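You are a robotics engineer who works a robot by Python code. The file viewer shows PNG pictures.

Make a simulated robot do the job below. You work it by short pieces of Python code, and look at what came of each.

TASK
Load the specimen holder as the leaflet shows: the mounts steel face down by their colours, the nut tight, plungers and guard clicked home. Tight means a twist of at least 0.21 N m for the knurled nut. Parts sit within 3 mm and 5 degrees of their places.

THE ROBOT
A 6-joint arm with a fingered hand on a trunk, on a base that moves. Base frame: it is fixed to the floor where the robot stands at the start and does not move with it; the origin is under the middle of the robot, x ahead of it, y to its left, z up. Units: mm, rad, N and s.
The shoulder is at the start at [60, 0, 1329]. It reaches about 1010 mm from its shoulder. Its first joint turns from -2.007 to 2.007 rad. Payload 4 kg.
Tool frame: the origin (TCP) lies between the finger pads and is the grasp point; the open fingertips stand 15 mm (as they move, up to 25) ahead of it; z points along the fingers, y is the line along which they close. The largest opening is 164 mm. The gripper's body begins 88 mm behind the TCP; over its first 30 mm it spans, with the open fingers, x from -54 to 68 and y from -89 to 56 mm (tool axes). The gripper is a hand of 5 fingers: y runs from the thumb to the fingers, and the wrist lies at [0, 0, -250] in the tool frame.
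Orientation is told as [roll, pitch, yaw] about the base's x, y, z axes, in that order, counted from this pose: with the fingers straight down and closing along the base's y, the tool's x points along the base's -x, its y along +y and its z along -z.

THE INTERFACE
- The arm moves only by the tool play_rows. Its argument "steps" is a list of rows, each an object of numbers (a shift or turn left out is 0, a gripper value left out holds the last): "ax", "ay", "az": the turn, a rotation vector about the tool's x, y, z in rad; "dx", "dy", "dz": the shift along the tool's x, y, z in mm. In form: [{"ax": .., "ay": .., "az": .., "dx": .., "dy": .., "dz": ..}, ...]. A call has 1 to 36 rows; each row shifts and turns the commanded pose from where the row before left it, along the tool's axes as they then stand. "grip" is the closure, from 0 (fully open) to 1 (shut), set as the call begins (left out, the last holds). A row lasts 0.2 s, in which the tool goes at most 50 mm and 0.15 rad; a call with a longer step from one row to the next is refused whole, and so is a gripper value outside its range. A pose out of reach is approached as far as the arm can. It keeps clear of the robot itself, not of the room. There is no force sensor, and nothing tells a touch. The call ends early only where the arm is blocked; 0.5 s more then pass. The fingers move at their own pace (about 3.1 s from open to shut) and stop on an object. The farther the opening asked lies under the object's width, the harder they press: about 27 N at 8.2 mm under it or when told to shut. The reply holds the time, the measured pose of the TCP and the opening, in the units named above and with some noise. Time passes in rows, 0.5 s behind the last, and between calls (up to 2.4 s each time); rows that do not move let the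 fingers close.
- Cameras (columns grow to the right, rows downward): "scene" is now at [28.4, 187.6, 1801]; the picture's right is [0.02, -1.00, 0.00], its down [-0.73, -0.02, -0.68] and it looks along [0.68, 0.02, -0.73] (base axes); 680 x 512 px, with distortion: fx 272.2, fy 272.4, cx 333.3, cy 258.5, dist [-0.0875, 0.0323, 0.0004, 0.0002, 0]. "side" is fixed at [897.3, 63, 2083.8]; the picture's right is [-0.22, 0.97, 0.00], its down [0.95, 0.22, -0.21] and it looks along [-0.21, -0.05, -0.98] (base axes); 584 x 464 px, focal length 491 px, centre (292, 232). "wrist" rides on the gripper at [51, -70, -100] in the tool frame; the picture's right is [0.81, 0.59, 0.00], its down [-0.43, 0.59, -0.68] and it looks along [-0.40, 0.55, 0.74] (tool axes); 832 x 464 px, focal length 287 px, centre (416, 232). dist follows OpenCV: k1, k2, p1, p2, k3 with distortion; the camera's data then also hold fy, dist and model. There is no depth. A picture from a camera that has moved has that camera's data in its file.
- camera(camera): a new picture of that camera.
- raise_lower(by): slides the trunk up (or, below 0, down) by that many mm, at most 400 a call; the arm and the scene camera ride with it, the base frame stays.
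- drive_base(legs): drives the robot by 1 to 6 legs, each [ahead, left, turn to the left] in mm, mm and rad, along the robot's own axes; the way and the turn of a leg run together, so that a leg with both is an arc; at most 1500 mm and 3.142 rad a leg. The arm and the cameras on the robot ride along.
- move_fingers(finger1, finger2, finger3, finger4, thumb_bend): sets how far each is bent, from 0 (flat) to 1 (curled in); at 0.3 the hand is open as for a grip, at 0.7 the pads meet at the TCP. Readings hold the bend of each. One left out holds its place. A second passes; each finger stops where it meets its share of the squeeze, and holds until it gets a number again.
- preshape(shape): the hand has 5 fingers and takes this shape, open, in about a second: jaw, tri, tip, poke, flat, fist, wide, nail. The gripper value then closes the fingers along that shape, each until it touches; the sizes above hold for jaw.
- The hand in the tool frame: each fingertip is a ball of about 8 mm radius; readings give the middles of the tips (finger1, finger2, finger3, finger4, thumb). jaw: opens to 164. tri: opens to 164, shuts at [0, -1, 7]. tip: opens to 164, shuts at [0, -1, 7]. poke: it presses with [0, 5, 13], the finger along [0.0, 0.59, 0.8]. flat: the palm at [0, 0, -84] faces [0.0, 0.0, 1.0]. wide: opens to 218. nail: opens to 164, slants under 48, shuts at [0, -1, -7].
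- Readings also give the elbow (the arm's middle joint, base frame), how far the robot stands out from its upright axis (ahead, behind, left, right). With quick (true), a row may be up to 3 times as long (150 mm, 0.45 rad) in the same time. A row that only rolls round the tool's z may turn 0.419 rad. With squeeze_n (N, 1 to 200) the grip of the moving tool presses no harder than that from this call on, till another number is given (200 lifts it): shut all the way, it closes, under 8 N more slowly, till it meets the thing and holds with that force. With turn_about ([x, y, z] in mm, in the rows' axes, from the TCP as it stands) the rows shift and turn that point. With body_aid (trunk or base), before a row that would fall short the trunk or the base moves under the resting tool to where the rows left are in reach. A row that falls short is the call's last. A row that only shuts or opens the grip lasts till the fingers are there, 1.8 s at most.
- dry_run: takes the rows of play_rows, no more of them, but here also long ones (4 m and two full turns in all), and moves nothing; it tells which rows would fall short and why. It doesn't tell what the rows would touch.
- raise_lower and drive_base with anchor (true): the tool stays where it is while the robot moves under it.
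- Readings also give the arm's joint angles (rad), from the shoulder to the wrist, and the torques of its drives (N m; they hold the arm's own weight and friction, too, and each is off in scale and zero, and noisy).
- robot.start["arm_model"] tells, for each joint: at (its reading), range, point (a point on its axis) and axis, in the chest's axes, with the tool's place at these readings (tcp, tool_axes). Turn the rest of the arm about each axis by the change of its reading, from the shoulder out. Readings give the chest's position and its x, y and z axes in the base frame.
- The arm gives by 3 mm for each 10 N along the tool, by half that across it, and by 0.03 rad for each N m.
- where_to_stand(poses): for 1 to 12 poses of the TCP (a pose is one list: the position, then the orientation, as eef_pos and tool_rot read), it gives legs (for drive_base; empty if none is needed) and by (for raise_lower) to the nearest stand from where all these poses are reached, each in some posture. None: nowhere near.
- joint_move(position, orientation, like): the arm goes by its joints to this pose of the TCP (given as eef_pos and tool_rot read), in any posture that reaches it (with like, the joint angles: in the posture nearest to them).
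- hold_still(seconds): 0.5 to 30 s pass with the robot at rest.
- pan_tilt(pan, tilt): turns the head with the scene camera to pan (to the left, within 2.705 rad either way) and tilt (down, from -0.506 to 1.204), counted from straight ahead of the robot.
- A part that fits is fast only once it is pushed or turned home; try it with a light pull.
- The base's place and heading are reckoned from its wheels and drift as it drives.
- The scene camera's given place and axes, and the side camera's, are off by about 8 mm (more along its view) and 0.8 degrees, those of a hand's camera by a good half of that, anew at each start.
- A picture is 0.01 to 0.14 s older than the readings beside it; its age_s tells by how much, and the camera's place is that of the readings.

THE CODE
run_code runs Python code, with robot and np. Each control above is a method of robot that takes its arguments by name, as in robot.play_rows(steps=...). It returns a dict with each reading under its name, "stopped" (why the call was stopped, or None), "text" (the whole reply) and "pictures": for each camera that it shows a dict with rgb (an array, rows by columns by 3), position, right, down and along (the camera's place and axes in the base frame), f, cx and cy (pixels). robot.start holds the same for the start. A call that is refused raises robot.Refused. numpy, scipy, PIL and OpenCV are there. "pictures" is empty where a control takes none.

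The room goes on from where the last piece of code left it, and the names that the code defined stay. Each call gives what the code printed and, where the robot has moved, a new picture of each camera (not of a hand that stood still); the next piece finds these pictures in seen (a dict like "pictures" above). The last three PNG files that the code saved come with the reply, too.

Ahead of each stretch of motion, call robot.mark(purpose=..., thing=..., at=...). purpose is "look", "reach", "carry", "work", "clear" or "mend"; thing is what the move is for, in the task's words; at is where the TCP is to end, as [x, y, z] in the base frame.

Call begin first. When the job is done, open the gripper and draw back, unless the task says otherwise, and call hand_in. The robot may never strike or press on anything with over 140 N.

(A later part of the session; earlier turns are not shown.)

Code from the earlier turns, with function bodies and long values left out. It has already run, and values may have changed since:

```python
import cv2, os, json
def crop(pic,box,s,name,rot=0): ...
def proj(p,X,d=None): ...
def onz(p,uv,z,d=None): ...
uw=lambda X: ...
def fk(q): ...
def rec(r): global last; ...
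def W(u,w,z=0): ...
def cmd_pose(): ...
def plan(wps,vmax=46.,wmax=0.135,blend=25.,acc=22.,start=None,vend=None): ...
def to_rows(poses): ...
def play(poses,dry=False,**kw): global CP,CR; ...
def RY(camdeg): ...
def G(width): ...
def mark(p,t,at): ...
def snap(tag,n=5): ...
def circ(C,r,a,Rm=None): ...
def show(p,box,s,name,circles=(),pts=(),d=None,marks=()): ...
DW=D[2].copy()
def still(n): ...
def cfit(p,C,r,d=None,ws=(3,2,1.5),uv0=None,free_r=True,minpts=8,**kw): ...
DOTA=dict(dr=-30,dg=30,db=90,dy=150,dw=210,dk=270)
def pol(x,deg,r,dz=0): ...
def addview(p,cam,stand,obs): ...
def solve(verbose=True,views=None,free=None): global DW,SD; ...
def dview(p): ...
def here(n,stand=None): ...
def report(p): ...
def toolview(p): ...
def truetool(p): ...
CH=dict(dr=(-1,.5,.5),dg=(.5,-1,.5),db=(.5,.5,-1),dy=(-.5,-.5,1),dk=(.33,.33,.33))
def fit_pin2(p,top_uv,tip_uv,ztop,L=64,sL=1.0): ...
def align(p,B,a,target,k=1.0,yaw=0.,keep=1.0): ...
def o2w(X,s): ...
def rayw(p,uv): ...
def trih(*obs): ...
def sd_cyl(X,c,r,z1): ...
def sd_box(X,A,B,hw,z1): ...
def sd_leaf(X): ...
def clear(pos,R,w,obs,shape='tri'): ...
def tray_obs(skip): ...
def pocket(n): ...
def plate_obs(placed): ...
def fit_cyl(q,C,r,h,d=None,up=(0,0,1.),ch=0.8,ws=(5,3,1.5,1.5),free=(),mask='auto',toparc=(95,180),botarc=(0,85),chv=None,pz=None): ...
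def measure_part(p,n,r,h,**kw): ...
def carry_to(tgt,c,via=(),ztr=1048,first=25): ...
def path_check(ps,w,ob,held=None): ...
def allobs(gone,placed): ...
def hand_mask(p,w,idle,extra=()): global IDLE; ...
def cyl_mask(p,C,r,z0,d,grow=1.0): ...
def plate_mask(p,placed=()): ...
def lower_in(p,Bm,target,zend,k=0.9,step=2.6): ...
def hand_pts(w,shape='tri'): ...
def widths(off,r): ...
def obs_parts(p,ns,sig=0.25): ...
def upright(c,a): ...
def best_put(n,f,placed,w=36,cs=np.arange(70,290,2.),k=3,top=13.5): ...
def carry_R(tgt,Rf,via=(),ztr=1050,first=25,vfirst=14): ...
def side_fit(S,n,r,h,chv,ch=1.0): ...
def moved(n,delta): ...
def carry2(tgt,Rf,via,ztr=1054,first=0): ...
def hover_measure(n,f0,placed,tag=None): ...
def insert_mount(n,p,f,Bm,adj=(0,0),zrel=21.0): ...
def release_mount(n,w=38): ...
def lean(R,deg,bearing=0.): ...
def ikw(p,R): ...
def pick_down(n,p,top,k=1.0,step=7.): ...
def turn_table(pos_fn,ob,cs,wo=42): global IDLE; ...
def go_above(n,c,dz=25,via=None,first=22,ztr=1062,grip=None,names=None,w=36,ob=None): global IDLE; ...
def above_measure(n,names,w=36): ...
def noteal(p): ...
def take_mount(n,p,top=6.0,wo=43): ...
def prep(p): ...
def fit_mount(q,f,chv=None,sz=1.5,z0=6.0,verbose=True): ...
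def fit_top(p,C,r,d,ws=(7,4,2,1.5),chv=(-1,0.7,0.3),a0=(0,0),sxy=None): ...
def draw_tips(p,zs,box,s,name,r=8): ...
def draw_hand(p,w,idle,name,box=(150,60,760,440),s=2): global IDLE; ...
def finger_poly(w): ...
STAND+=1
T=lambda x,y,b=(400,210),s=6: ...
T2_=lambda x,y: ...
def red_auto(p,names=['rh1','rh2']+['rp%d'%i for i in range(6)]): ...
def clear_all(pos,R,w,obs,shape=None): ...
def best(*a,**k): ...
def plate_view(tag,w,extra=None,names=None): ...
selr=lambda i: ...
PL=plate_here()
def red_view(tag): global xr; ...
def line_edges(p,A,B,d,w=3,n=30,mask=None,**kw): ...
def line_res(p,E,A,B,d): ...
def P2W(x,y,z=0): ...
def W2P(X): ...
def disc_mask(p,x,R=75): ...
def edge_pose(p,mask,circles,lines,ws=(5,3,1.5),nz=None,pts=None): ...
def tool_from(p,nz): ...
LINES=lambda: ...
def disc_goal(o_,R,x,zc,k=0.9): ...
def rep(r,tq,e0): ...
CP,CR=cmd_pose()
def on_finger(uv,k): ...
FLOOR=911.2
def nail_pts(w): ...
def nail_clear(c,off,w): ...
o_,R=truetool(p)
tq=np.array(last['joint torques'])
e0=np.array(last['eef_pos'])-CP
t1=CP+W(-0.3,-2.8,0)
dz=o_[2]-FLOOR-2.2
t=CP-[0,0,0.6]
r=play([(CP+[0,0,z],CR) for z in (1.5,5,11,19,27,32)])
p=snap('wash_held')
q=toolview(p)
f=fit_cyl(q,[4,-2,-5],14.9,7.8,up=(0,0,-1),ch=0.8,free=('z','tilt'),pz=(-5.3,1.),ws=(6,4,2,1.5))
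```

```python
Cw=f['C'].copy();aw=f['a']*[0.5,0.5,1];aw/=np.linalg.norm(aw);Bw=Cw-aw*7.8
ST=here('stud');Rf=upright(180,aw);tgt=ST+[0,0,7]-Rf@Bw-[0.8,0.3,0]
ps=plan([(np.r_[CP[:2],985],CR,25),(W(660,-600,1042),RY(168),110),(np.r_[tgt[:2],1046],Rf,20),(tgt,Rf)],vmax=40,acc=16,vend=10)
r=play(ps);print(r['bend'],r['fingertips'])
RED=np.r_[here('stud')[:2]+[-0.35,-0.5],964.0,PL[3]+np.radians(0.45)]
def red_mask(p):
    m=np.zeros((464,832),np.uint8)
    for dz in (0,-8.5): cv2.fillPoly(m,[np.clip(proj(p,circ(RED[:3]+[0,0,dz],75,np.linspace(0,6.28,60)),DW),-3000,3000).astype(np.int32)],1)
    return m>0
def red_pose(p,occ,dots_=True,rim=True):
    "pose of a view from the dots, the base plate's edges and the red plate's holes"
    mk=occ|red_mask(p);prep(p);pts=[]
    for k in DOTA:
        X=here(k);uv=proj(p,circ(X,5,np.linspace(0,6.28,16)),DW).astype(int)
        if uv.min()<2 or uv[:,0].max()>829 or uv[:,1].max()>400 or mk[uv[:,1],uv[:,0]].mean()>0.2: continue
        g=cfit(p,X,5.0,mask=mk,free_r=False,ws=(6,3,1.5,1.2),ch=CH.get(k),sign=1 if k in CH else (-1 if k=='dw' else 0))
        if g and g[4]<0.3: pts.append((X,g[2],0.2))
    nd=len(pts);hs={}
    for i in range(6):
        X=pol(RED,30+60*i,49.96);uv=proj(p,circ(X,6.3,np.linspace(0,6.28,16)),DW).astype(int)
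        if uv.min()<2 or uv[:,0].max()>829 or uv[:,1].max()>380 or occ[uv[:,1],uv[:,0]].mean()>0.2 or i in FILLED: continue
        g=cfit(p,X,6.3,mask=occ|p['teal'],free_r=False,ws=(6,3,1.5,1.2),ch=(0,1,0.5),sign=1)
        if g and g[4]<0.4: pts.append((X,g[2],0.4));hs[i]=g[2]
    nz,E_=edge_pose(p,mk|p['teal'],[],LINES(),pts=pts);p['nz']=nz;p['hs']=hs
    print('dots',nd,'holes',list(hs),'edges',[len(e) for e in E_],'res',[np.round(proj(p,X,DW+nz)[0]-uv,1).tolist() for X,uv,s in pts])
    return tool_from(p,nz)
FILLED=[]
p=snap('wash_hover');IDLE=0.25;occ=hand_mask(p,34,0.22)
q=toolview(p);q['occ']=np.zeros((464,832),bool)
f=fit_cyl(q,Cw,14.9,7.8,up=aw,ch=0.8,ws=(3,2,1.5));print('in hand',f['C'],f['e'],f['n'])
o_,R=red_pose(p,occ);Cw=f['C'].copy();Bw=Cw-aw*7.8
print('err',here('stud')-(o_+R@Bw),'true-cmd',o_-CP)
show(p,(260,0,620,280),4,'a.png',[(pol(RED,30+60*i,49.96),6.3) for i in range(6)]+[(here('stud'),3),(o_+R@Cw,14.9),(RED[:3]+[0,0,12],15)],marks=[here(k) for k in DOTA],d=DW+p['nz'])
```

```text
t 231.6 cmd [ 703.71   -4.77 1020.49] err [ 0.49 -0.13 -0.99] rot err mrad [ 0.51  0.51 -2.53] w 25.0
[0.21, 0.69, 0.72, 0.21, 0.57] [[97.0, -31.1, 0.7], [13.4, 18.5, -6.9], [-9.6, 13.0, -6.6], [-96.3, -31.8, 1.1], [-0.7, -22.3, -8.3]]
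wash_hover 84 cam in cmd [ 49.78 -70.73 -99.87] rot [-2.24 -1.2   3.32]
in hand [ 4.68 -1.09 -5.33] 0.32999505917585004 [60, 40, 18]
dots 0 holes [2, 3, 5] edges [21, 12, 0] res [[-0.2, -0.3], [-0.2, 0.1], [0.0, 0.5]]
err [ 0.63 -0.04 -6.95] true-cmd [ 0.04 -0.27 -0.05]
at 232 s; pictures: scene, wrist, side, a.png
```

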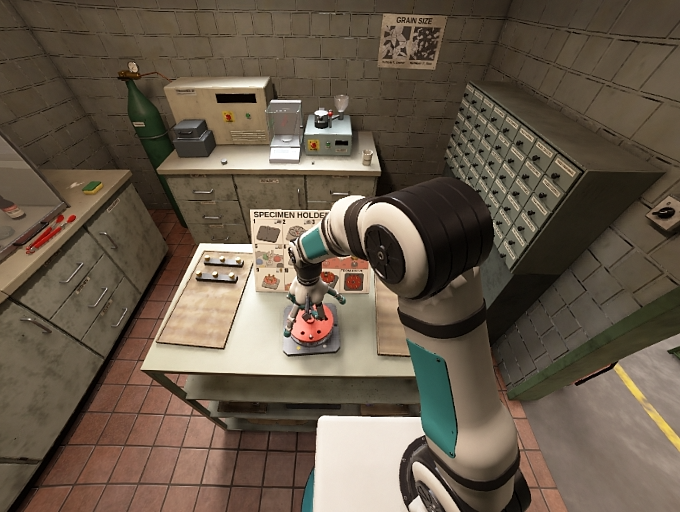

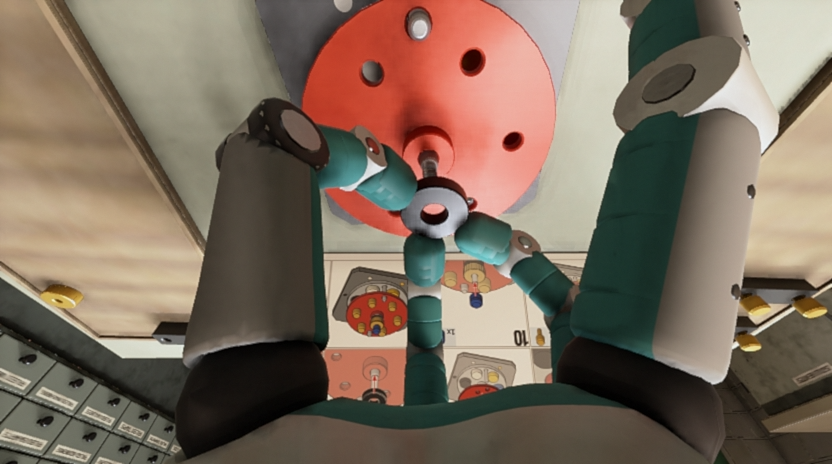

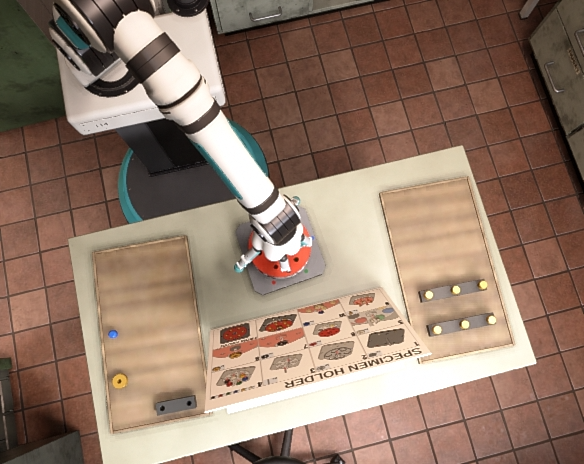

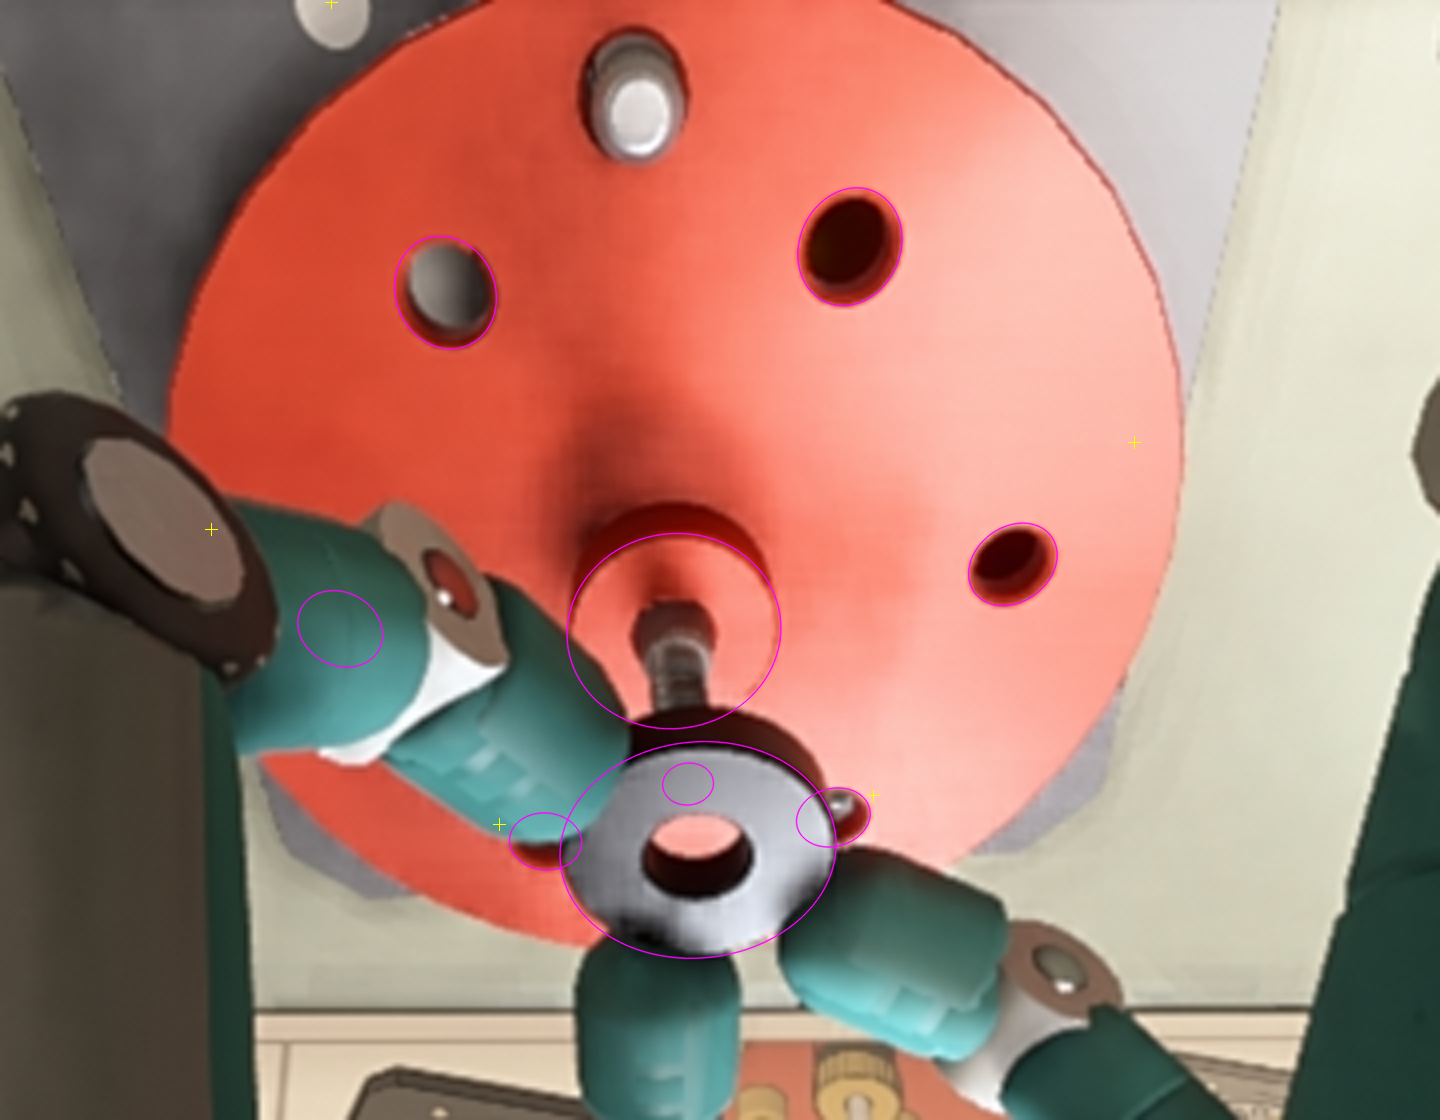

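```python
tq=np.array(last['joint torques']);e0=np.array(last['eef_pos'])-CP
r=play([(CP-[0,0,z],CR) for z in (2,5,8,12,16,20,23)]);dq=rep(r,tq,e0)
p=snap('wash_on');occ=hand_mask(p,34,0.22)
q=toolview(p);q['occ']=np.zeros((464,832),bool)
f=fit_cyl(q,Cw,14.9,7.8,up=aw,ch=0.8,ws=(3,2,1.5));print('in hand',f['C'],f['e'],f['n'])
o_,R=red_pose(p,occ)
print('err',here('stud')-(o_+R@Bw),'true-cmd',o_-CP)
show(p,(370,130,500,260),7,'a.png',[(here('stud'),3),(o_+R@Cw,14.9),(o_+R@Cw,6),(RED[:3]+[0,0,12],15),(np.r_[here('stud')[:2],985],5)],d=DW+p['nz'])
```

```text
t 233.3 cmd [703.71  -4.77 997.49] err [ 0.79 -0.23  0.61] rot err mrad [ 0.51  0.51 -2.53] w 25.0
torque [-0.64 -0.09  0.14  0.02 -0.18 -0.2  -0.01] err change [ 0.3 -0.1  1.6]
wash_on 85 cam in cmd [  50.01  -70.73 -100.17] rot [-1.92 -1.15  1.6 ]
in hand [ 4.72 -1.1  -5.33] 0.19928931550751183 [57, 36, 18]
dots 0 holes [1, 2, 3, 5] edges [15, 11, 0] res [[-0.2, -0.3], [-0.1, -0.0], [-0.2, 0.1], [-0.1, 0.3]]
err [ 0.75 -0.32 15.75] true-cmd [-0.08  0.02  0.25]
at 233 s; pictures: scene, wrist, side, a.png
```

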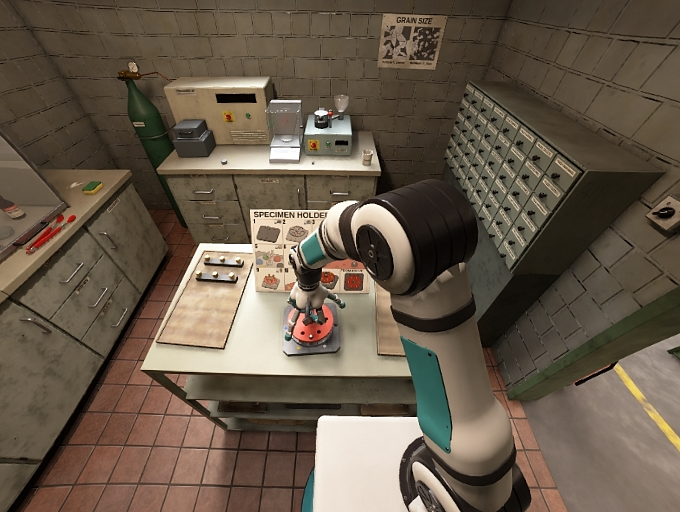

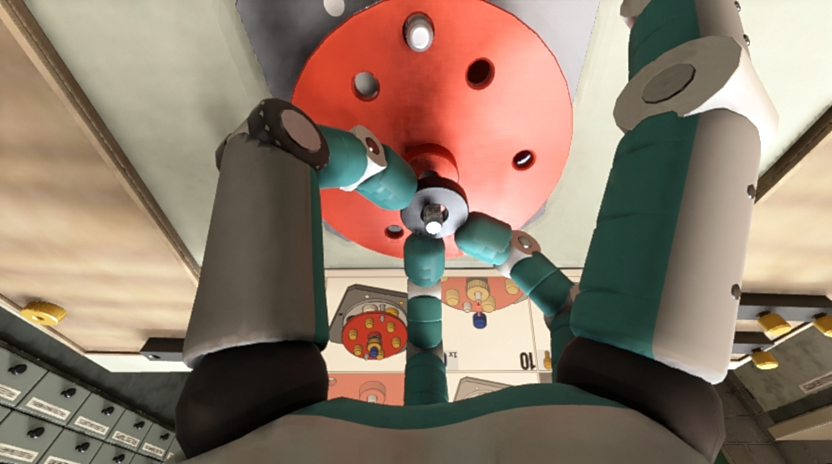

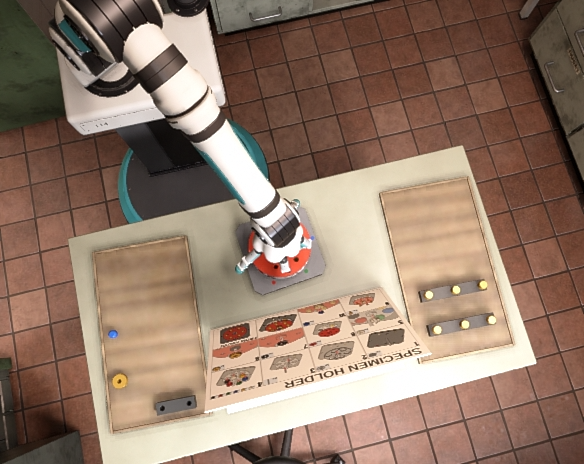

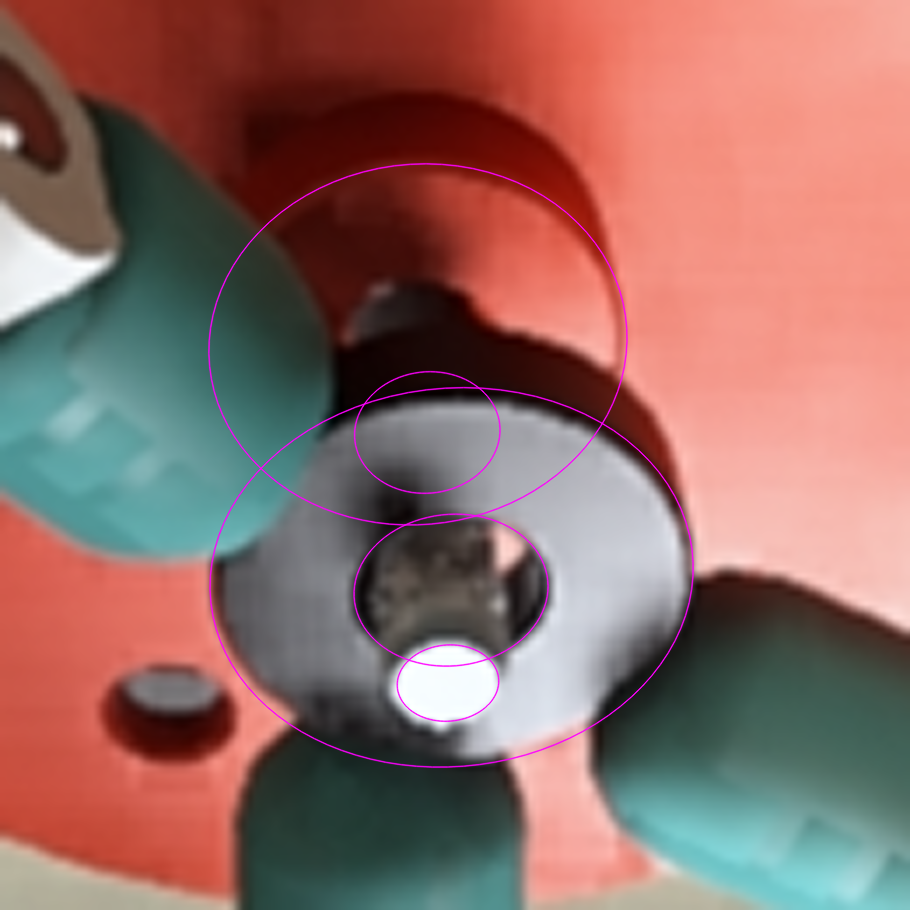

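```python
zb=(o_+R@Bw)[2];t1=CP+[0.7,-0.3,0];dz=zb-976.2
r=play([(t1-[0,0,z],CR) for z in np.array([0.13,0.3,0.5,0.72,0.9,1])*dz]);dq=rep(r,tq,e0)
p=snap('wash_low',3);q=toolview(p);q['occ']=np.zeros((464,832),bool)
f=fit_cyl(q,Cw,14.9,7.8,up=aw,ch=0.8,ws=(3,2,1.5));print('in hand',f['C'],f['e'],f['n']);crop(p,(370,130,500,260),7,'b.png')
if dq[1]<4 and np.abs(f['C']-Cw).max()<2:
    mark('clear','washer',np.r_[CP[:2],1045])
    r=play(still(2),grip=G(42))
    p=snap('wash_released');o_,R=red_pose(p,hand_mask(p,50,0.1))
    WT=np.r_[here('stud')[:2],984]
    show(p,(370,130,500,300),6,'a.png',[(here('stud'),3),(WT-[0,0,0.8],14.9),(WT-[0,0,7.2],14.9),(WT,6)],d=DW+p['nz'])
```

```text
t 234.8 cmd [704.41  -5.07 978.34] err [-0.91 -1.13  0.36] rot err mrad [ 0.51  0.51 -2.53] w 25.3
torque [-0.05 -0.63  0.11  0.98 -0.08 -0.12  0.04] err change [-1.4  -1.    1.35]
wash_low 86 cam in cmd [  50.43  -69.94 -100.62] rot [-2.37 -1.9   2.12]
in hand [ 4.82 -1.58 -5.33] 0.43601958037184396 [60, 35, 17]
t 236.4 cmd [704.41  -5.07 978.34] err [-0.91 -1.23  0.36] rot err mrad [ 0.51  0.51 -2.53] w 40.6
wash_released 87 cam in cmd [  50.38  -70.03 -100.72] rot [-2.5  -1.91  2.07]
dots 0 holes [1, 2, 5] edges [10, 9, 0] res [[-0.1, -0.2], [-0.3, -0.0], [-0.2, 0.3]]
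at 236 s; pictures: scene, wrist, side, b.png, a.png
```

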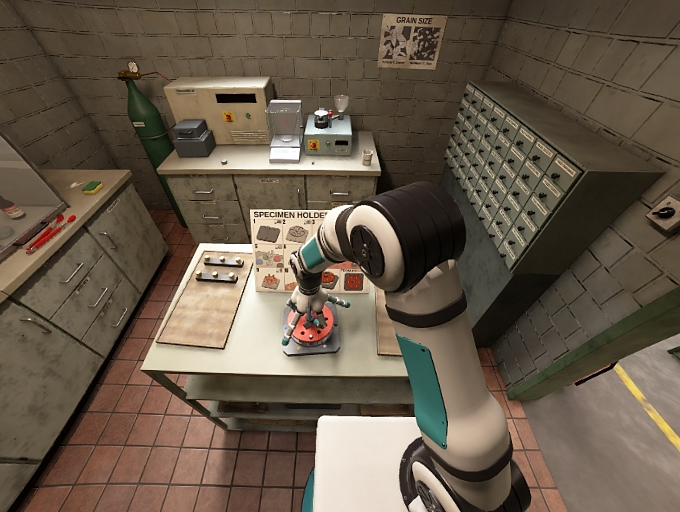

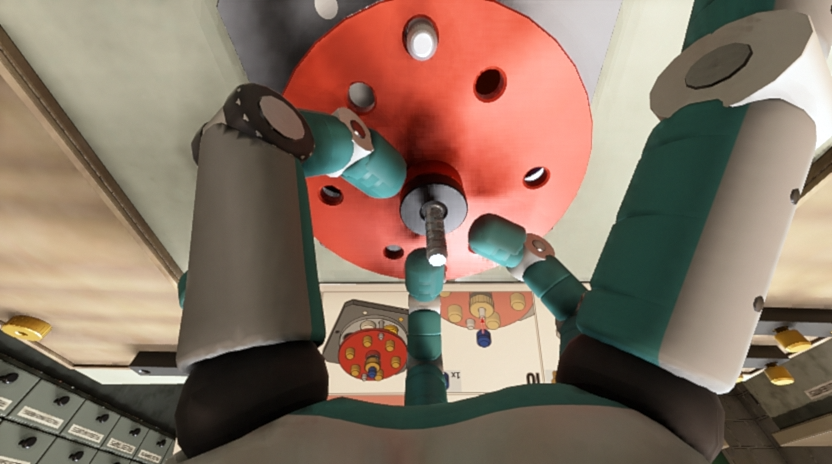

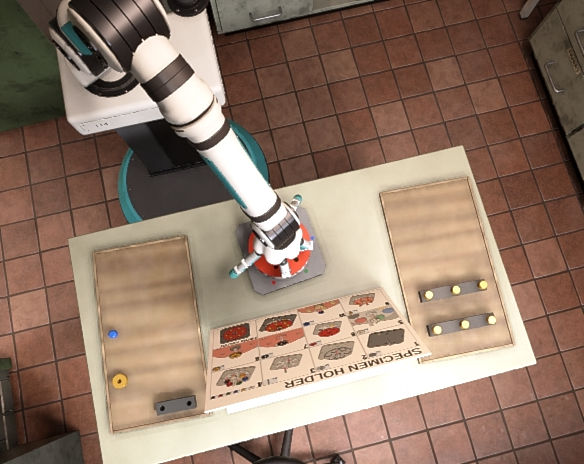

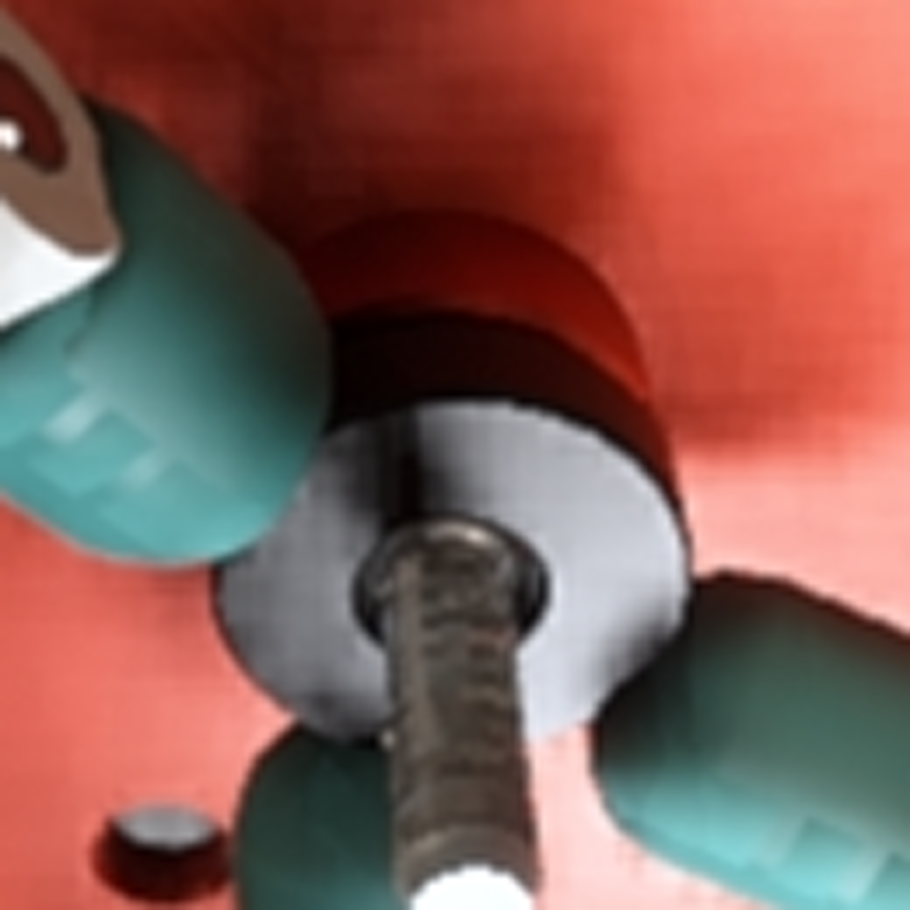

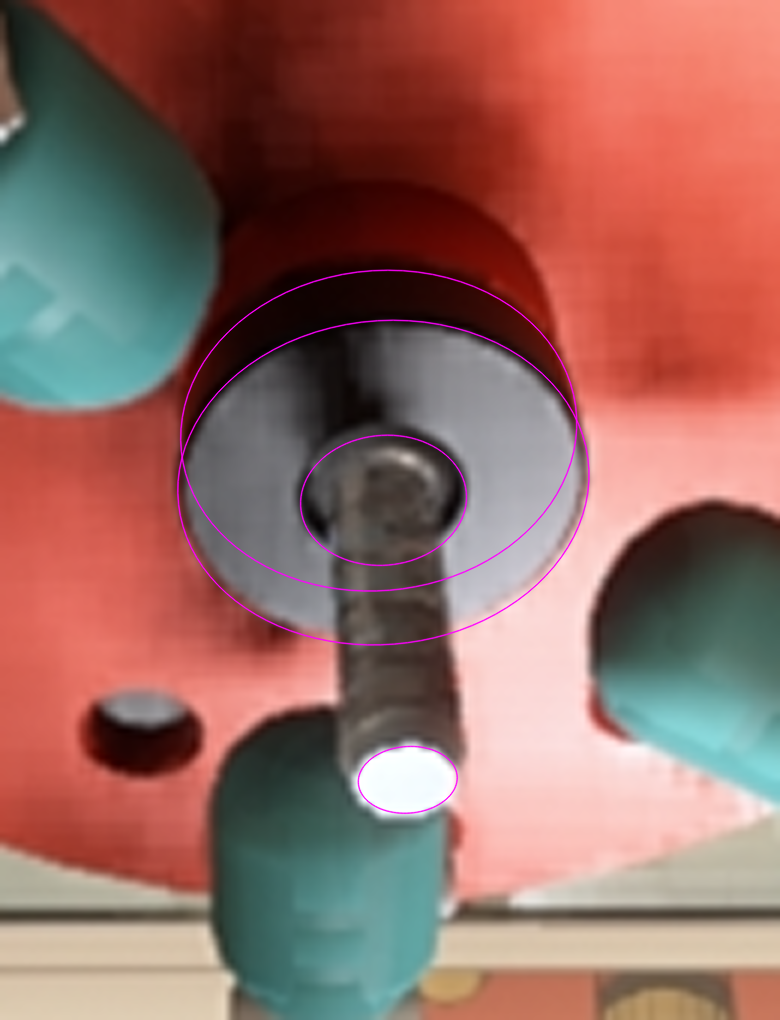

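```python
print(last['joint angles'])
r=play(plan([(np.r_[CP[:2],1052],CR)],vmax=30,acc=14))
N0=here('nut');mark('reach','knurled nut',N0+[0,0,3.5])
r=rec(robot.preshape(shape='jaw'));SHAPE='jaw'
CP,CR=cmd_pose()
ps=plan([(W(660,-620,1045),RY(225),100),(np.r_[N0[:2],1000],RY(266),40),(N0+W(0,1.2,25),RY(266))],vmax=44,vend=12);print(len(ps))
r=play(ps,grip=G(40),squeeze_n=27);print(r['bend'],r['fingertips'],r['grip_width'],r['joint angles'])
p=snap('nut_above');p['occ']=hand_mask(p,40,0.)
gn=cfit(p,N0,4.65,ws=(6,4,2,1.5),mask=None,ch=(.33,.33,.33),sign=1);print('nut bore',gn[0]-N0,gn[1],gn[4])
show(p,(340,100,530,270),5,'a.png',[(gn[0],gn[1]),(gn[0],16.2),(gn[0]-[0,0,13],16.2)])
```

```text
[-0.541, 0.583, 0.0, 1.92, 0.024, 0.648, -0.126]
t 237.7 cmd [ 704.41   -5.07 1052.  ] err [-1.41  0.27 -1.9 ] rot err mrad [ 0.51  0.51 -2.53] w 40.6
16
t 243.2 cmd [1075.92 -291.55  949.1 ] err [2.08 1.35 0.6 ] rot err mrad [ 2.75  0.67 -4.59] w 41.1
[0.6, 0.6, 0.61, 0.6, 0.6] [[26.6, -8.4, 5.2], [16.2, 23.3, 7.4], [-16.8, 22.1, 6.9], [-26.2, -8.9, 5.8], [-0.3, -28.0, 6.3]] 41.1 [0.246, 0.977, 0.0, 1.267, 0.007, 0.895, -2.4]
nut_above 88 cam in cmd [  48.87  -72.26 -100.2 ] rot [-4.63 -4.92  1.44]
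nut bore [ 0.67 -0.93  0.  ] 4.790711805840093 0.06659697681660003
at 243 s; pictures: scene, wrist, side, a.png
```

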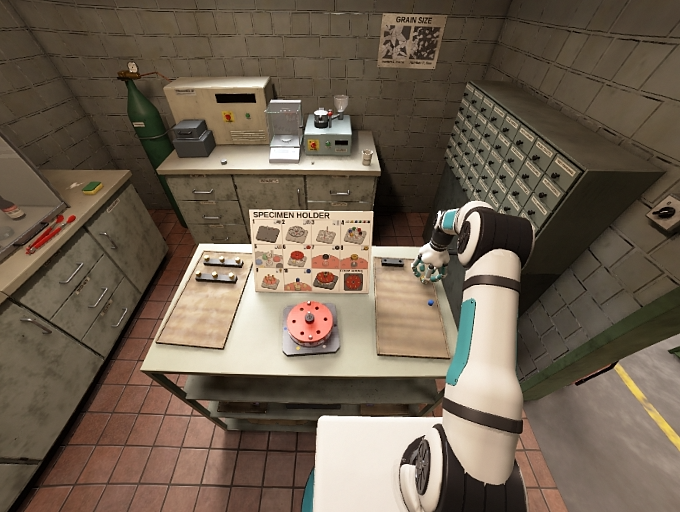

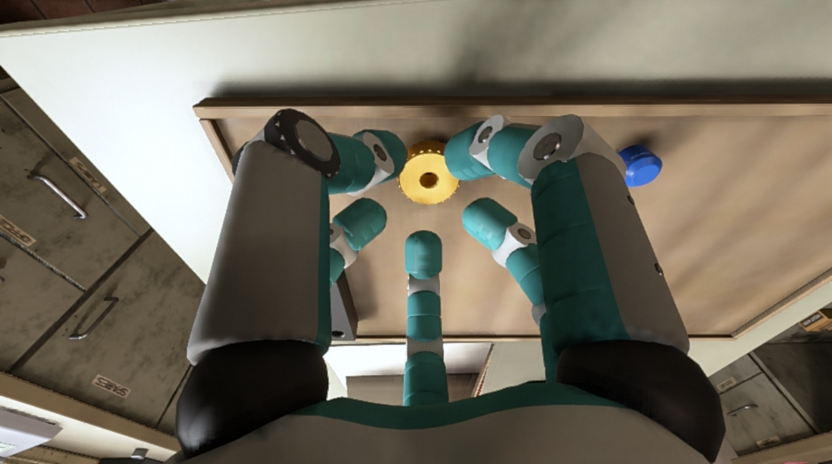

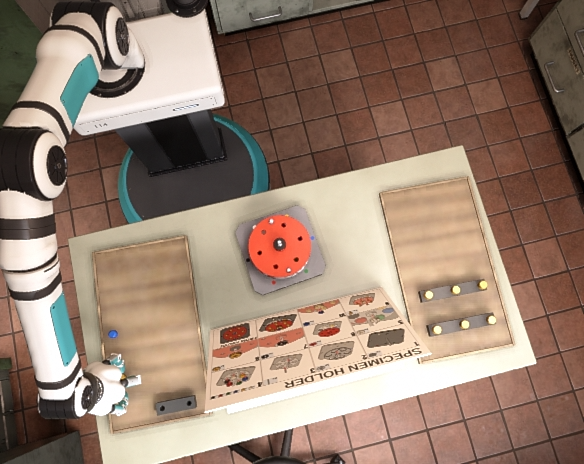

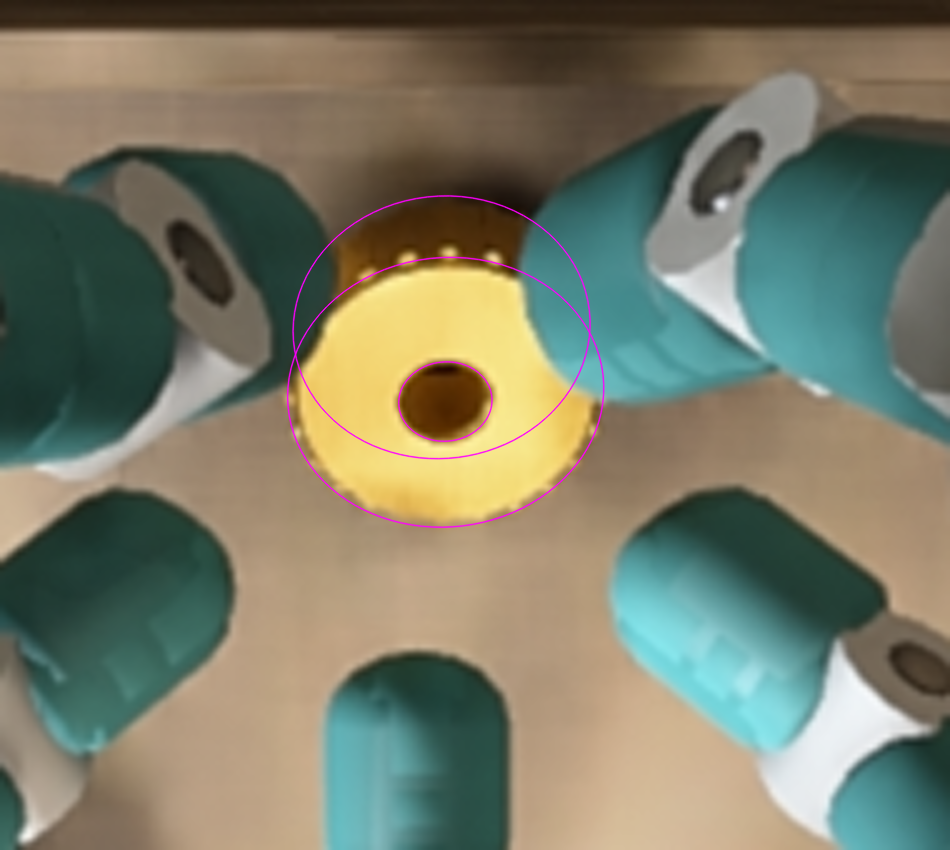

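```python
g=fit_cyl(p,gn[0],16.1,12.7,ch=0.4,ws=(3,2,1.5),free=('r','h'));print(g['C']-gn[0],g['r'],g['h'],g['e'],g['n'])
gc=fit_cyl(p,here('cap')-[0,0,3],10.5,12,ch=0.3,ws=(4,2,1.5),chv=(1,0,-1),toparc=(95,130));print('cap',gc['C']-here('cap'),gc['e'])
addview(p,'DW',STAND,{'nut':(*gn[2],0.2)});solve(False);report(p)
o_,R=truetool(p);N0=here('nut');print('true-cmd',o_-CP,'part - true',N0-o_,N0)
print('rim',[np.round(uw(onz(p,uv,915,dview(p)))-uw(N0),1)[:2].tolist() for uv in [(430,117.5),(350,116)]])
tq=np.array(last['joint torques']);e0=np.array(last['eef_pos'])-CP
ps=pick_down('nut',p,FLOOR+17.0-N0[2],step=6.);ps=[(a+W(0,0.6,0),b) for a,b in ps]
r=play(ps);dq=rep(r,tq,e0)
r=play(still(2),grip=G(18));print(r['bend'],r['fingertips'],np.array(r['joint torques'])-tq)
mark('carry','knurled nut',np.r_[here('studb')[:2],1026])
r=play(plan([(CP+[0,0,34],CR)],vmax=12,acc=5));print(r['bend'],r['fingertips'])
p=snap('nut_held');q=toolview(p);q['occ']=hand_mask(p,25,0)
g=cfit(q,[0,0,4.0],4.75,ws=(5,3,2,1.5),ch=(.33,.33,.33),sign=1,mask=None);print(g[0],g[1],g[4])
show(q,(370,140,490,260),8,'a.png',[(g[0],g[1]),(g[0],16.1),(g[0]+[0,0,12.7],16.1),(g[0]+[0,0,12.7],4)])
```

```text
[-0.44  0.52  0.  ] 15.012370685709042 15.930359859889563 0.16968458342874884 [49, 16, 0]
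cap [-0.13  0.44 -3.  ] 0.0830884501269484
nut_above {'nut': (0.0, 0.0)} (array([0.12, 0.68, 0.09]), array([-0.35,  0.07,  0.03]))
true-cmd [ 1.98  0.72 -0.01] part - true [ -1.28  -1.86 -25.15] [1076.63 -292.69  923.94]
rim [[-2.0, -28.9], [35.4, -32.3]]
t 244.6 cmd [1074.37 -292.87  928.21] err [1.63 1.07 0.99] rot err mrad [ 2.75  0.67 -4.59] w 41.0
torque [-1.26 -0.53  0.07  1.06 -0.06 -0.11  0.08] err change [-0.45 -0.28  0.39]
t 245.7 cmd [1074.37 -292.87  928.21] err [ 0.53  1.27 -0.41] rot err mrad [ 2.75  0.67 -4.59] w 29.9
[0.64, 0.64, 0.65, 0.65, 0.63] [[19.9, -5.7, 4.7], [12.7, 16.7, 6.7], [-11.9, 16.8, 6.3], [-18.4, -6.6, 6.6], [-0.5, -21.2, 4.8]] [-0.12 -1.35  0.03  0.99  0.02 -0.04 -0.02]
t 247.2 cmd [1074.37 -292.87  962.21] err [1.13 1.67 0.69] rot err mrad [ 1.71 -1.04 -4.59] w 29.9
[0.64, 0.64, 0.65, 0.65, 0.63] [[19.9, -5.7, 4.7], [12.7, 16.7, 6.7], [-11.9, 16.8, 6.3], [-18.4, -6.6, 6.6], [-0.3, -20.1, 5.3]]
nut_held 89 cam in cmd [  50.51  -70.27 -100.49] rot [-3.32 -6.07  2.36]
[-0.84  0.6   4.  ] 4.814115834721118 0.16411929718501456
at 247 s; pictures: scene, wrist, side, a.png
```

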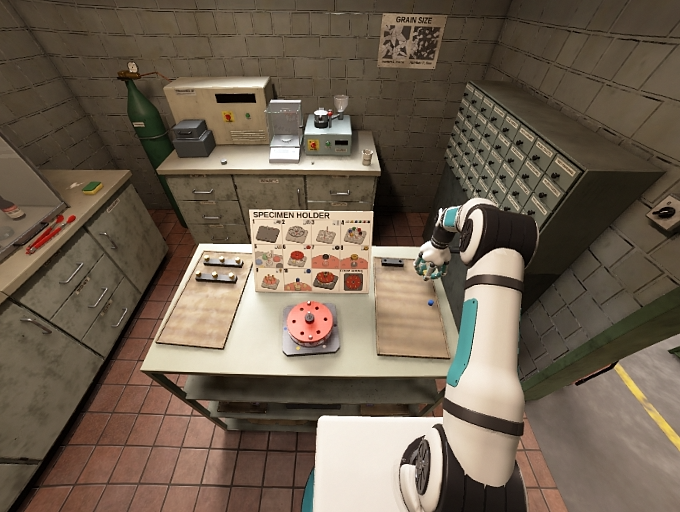

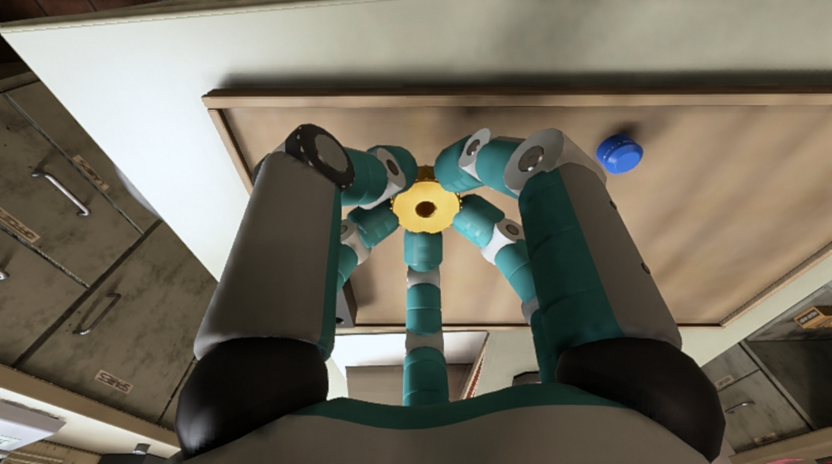

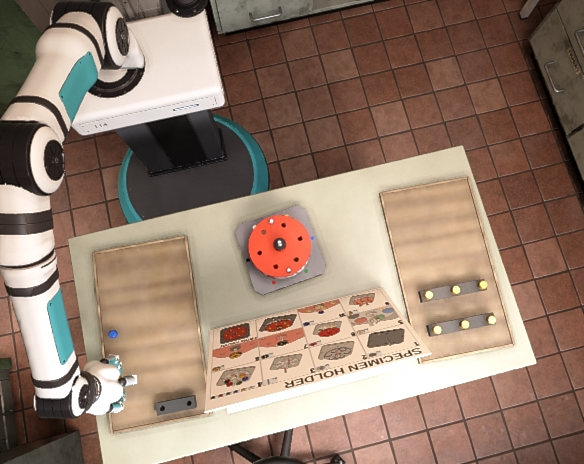

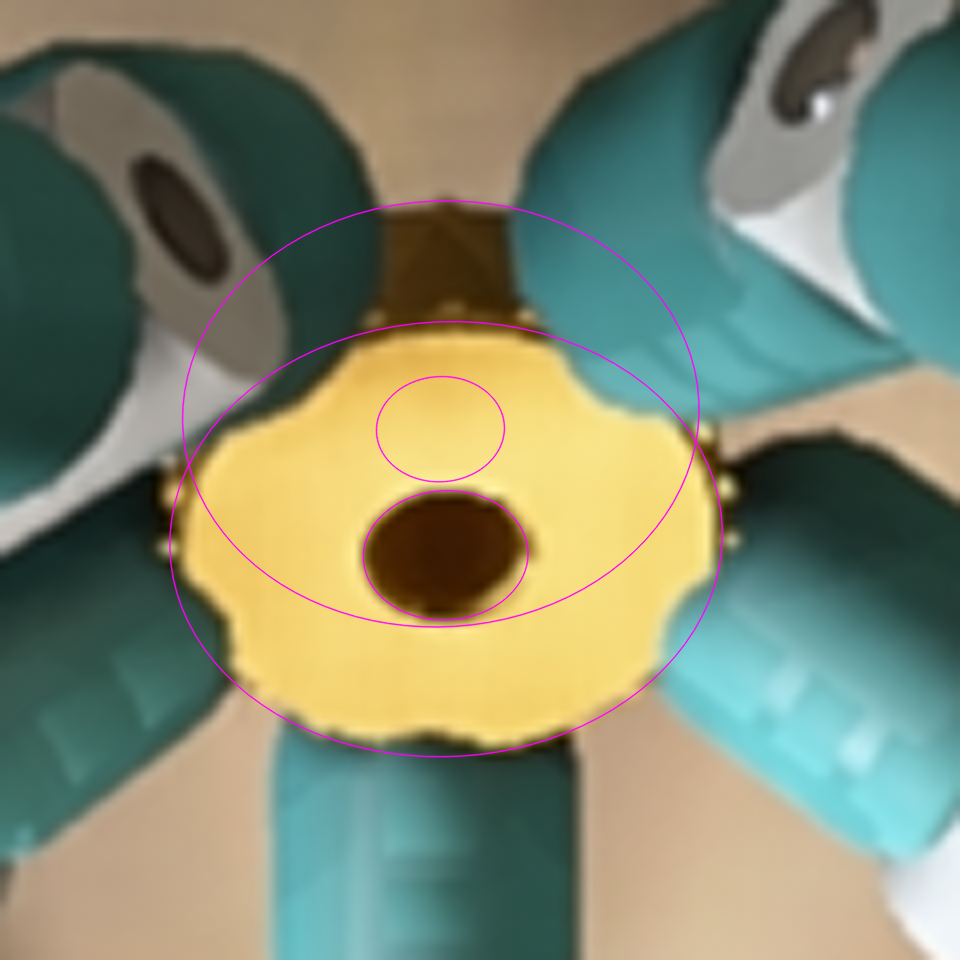

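```python
Cn=g[0].copy();HN=12.8;Bn=Cn+[0,0,HN]
ST=here('stud');c0=338;Rf=RY(c0);tgt=ST+[0,0,5.5]-Rf@Bn-[0.5,0.2,0]
ps=plan([(np.r_[CP[:2],1000],CR,25),(W(670,-600,1050),RY(296),110),(np.r_[tgt[:2],1056],Rf,20),(tgt,Rf)],vend=10)
path_check(ps,24,{'leaf':sd_leaf});print(robot.dry_run(steps=to_rows(ps))['text'][:200])
print([l for l in str(robot.start['arm_model']).split('}') if 'range' in l][-1])
```

```text
15 rows; least clearances []
every row is in reach
fingertips at the last pose, as now bent (base frame): [[718.0, -15.0, 1028.0], [696.0, -25.0, 1027.0], [681.0, -5.0, 1027.0], [693.0, 14.0, 1027.0], [716.0, 9.0, 1028.0]]
{'at': [0.55868, 0.09652, 0.0, 1.95983, -0.00367, 1.08542, -2.12756], 'range': [[-1.95477, 1.95477], [-0.31416, 2.70526], [0.0, 0.0], [0.03491, 2.56563], [-2.86234, 2.86234], [-1.41372, 1.41372], [-3.00197, 3.00197]], 'point': [[59.0, -0.2, -99.6], [58.9, -0.2, 0.4], [67.5, -5.6, 105.7], [120.4, -38.8, 347.8], [232.8, -109.1, 321.9], [439.1, -237.9, 193.8], [439.0, -238.1, 123.8]], 'axis': [[0.0008, 0.0001, -1.0], [0.53, 0.848, 0.0005], [0.0, 0.0, 0.0], [0.53, 0.848, 0.0005], [0.7504, -0.4687, -0.4662], [0.5286, 0.8489, -0.0026], [-0.001, -0.0025, -1.0]], 'slides': [False, False, False, False, False, False, False], 'tcp': [438.9, -238.6, -56.2], 'tool_axes': [[-1.0, 0.0001, 0.001], [0.0001, 1.0, -0.0025], [-0.001, -0.0025, -1.0]]
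at 247 s; pictures: scene, wrist, side
```

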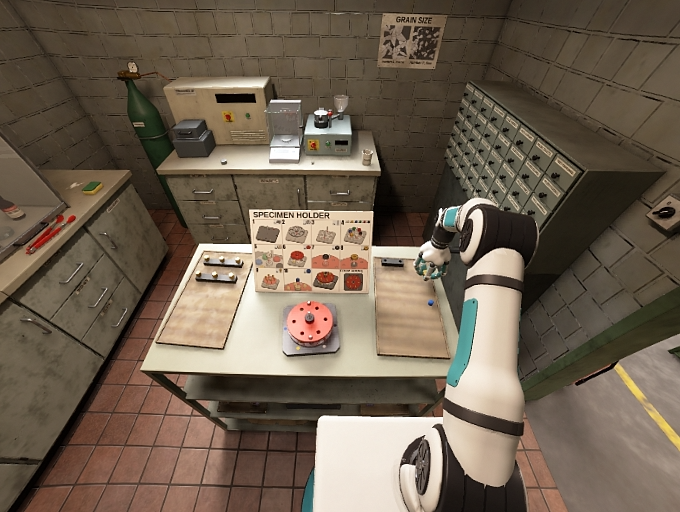

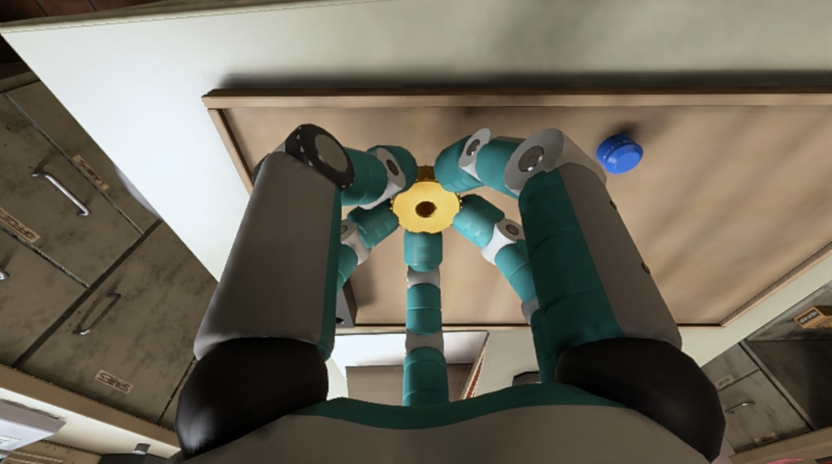

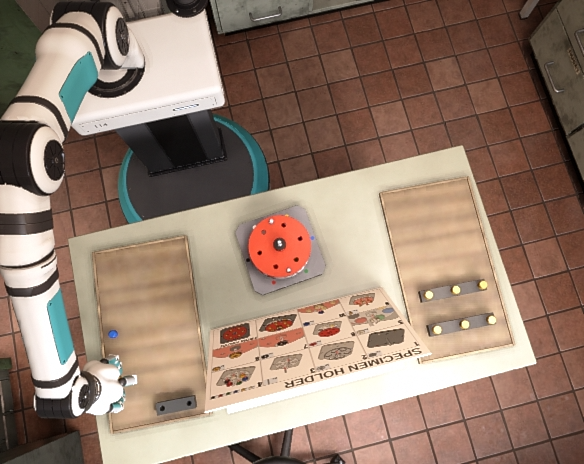

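```python
r=play(ps);print(r['joint angles'],r['fingertips'])
p=snap('nut_hover');occ=hand_mask(p,26,0);q=toolview(p)
g=cfit(q,Cn,4.75,ws=(3,2,1.5),ch=(.33,.33,.33),sign=1,mask=None,free_r=False);print('in hand',g[0],g[4])
o_,R=red_pose(p,occ)
print('err',here('stud')-(o_+R@Bn),'true-cmd',o_-CP,'lean',np.degrees(R[:2,2]))
show(p,(260,0,620,280),4,'a.png',[(pol(RED,30+60*i,49.96),6.3) for i in range(6)]+[(here('stud'),3),(WT-[0,0,1.3],14.9),(WT-[0,0,0.5],5)],marks=[here(k) for k in DOTA],d=DW+p['nz'])
```

```text
t 250.6 cmd [ 700.39   -4.33 1033.33] err [-0.89  2.43 -0.13] rot err mrad [-0.1  -1.41 -2.23] w 29.4
[-0.559, 0.468, 0.0, 1.93, 0.0, 0.74, -2.847] [[20.3, -6.0, 6.3], [11.6, 16.8, 5.9], [-11.9, 16.8, 6.3], [-18.4, -6.6, 6.6], [-0.3, -20.1, 5.3]]
nut_hover 90 cam in cmd [  49.33  -71.73 -101.77] rot [ 1.06 -0.91  3.07]
in hand [-1.01  0.71  4.  ] 0.49635420221749693
dots 0 holes [0, 2, 4, 5] edges [25, 3, 0] res [[0.2, 0.7], [-2.1, -0.0], [0.5, -0.6], [0.2, 0.2]]
err [-0.08 -2.27 -5.  ] true-cmd [ 0.53  2.48 -0.5 ] lean [ 0.16 -0.06]
at 251 s; pictures: scene, wrist, side, a.png
```

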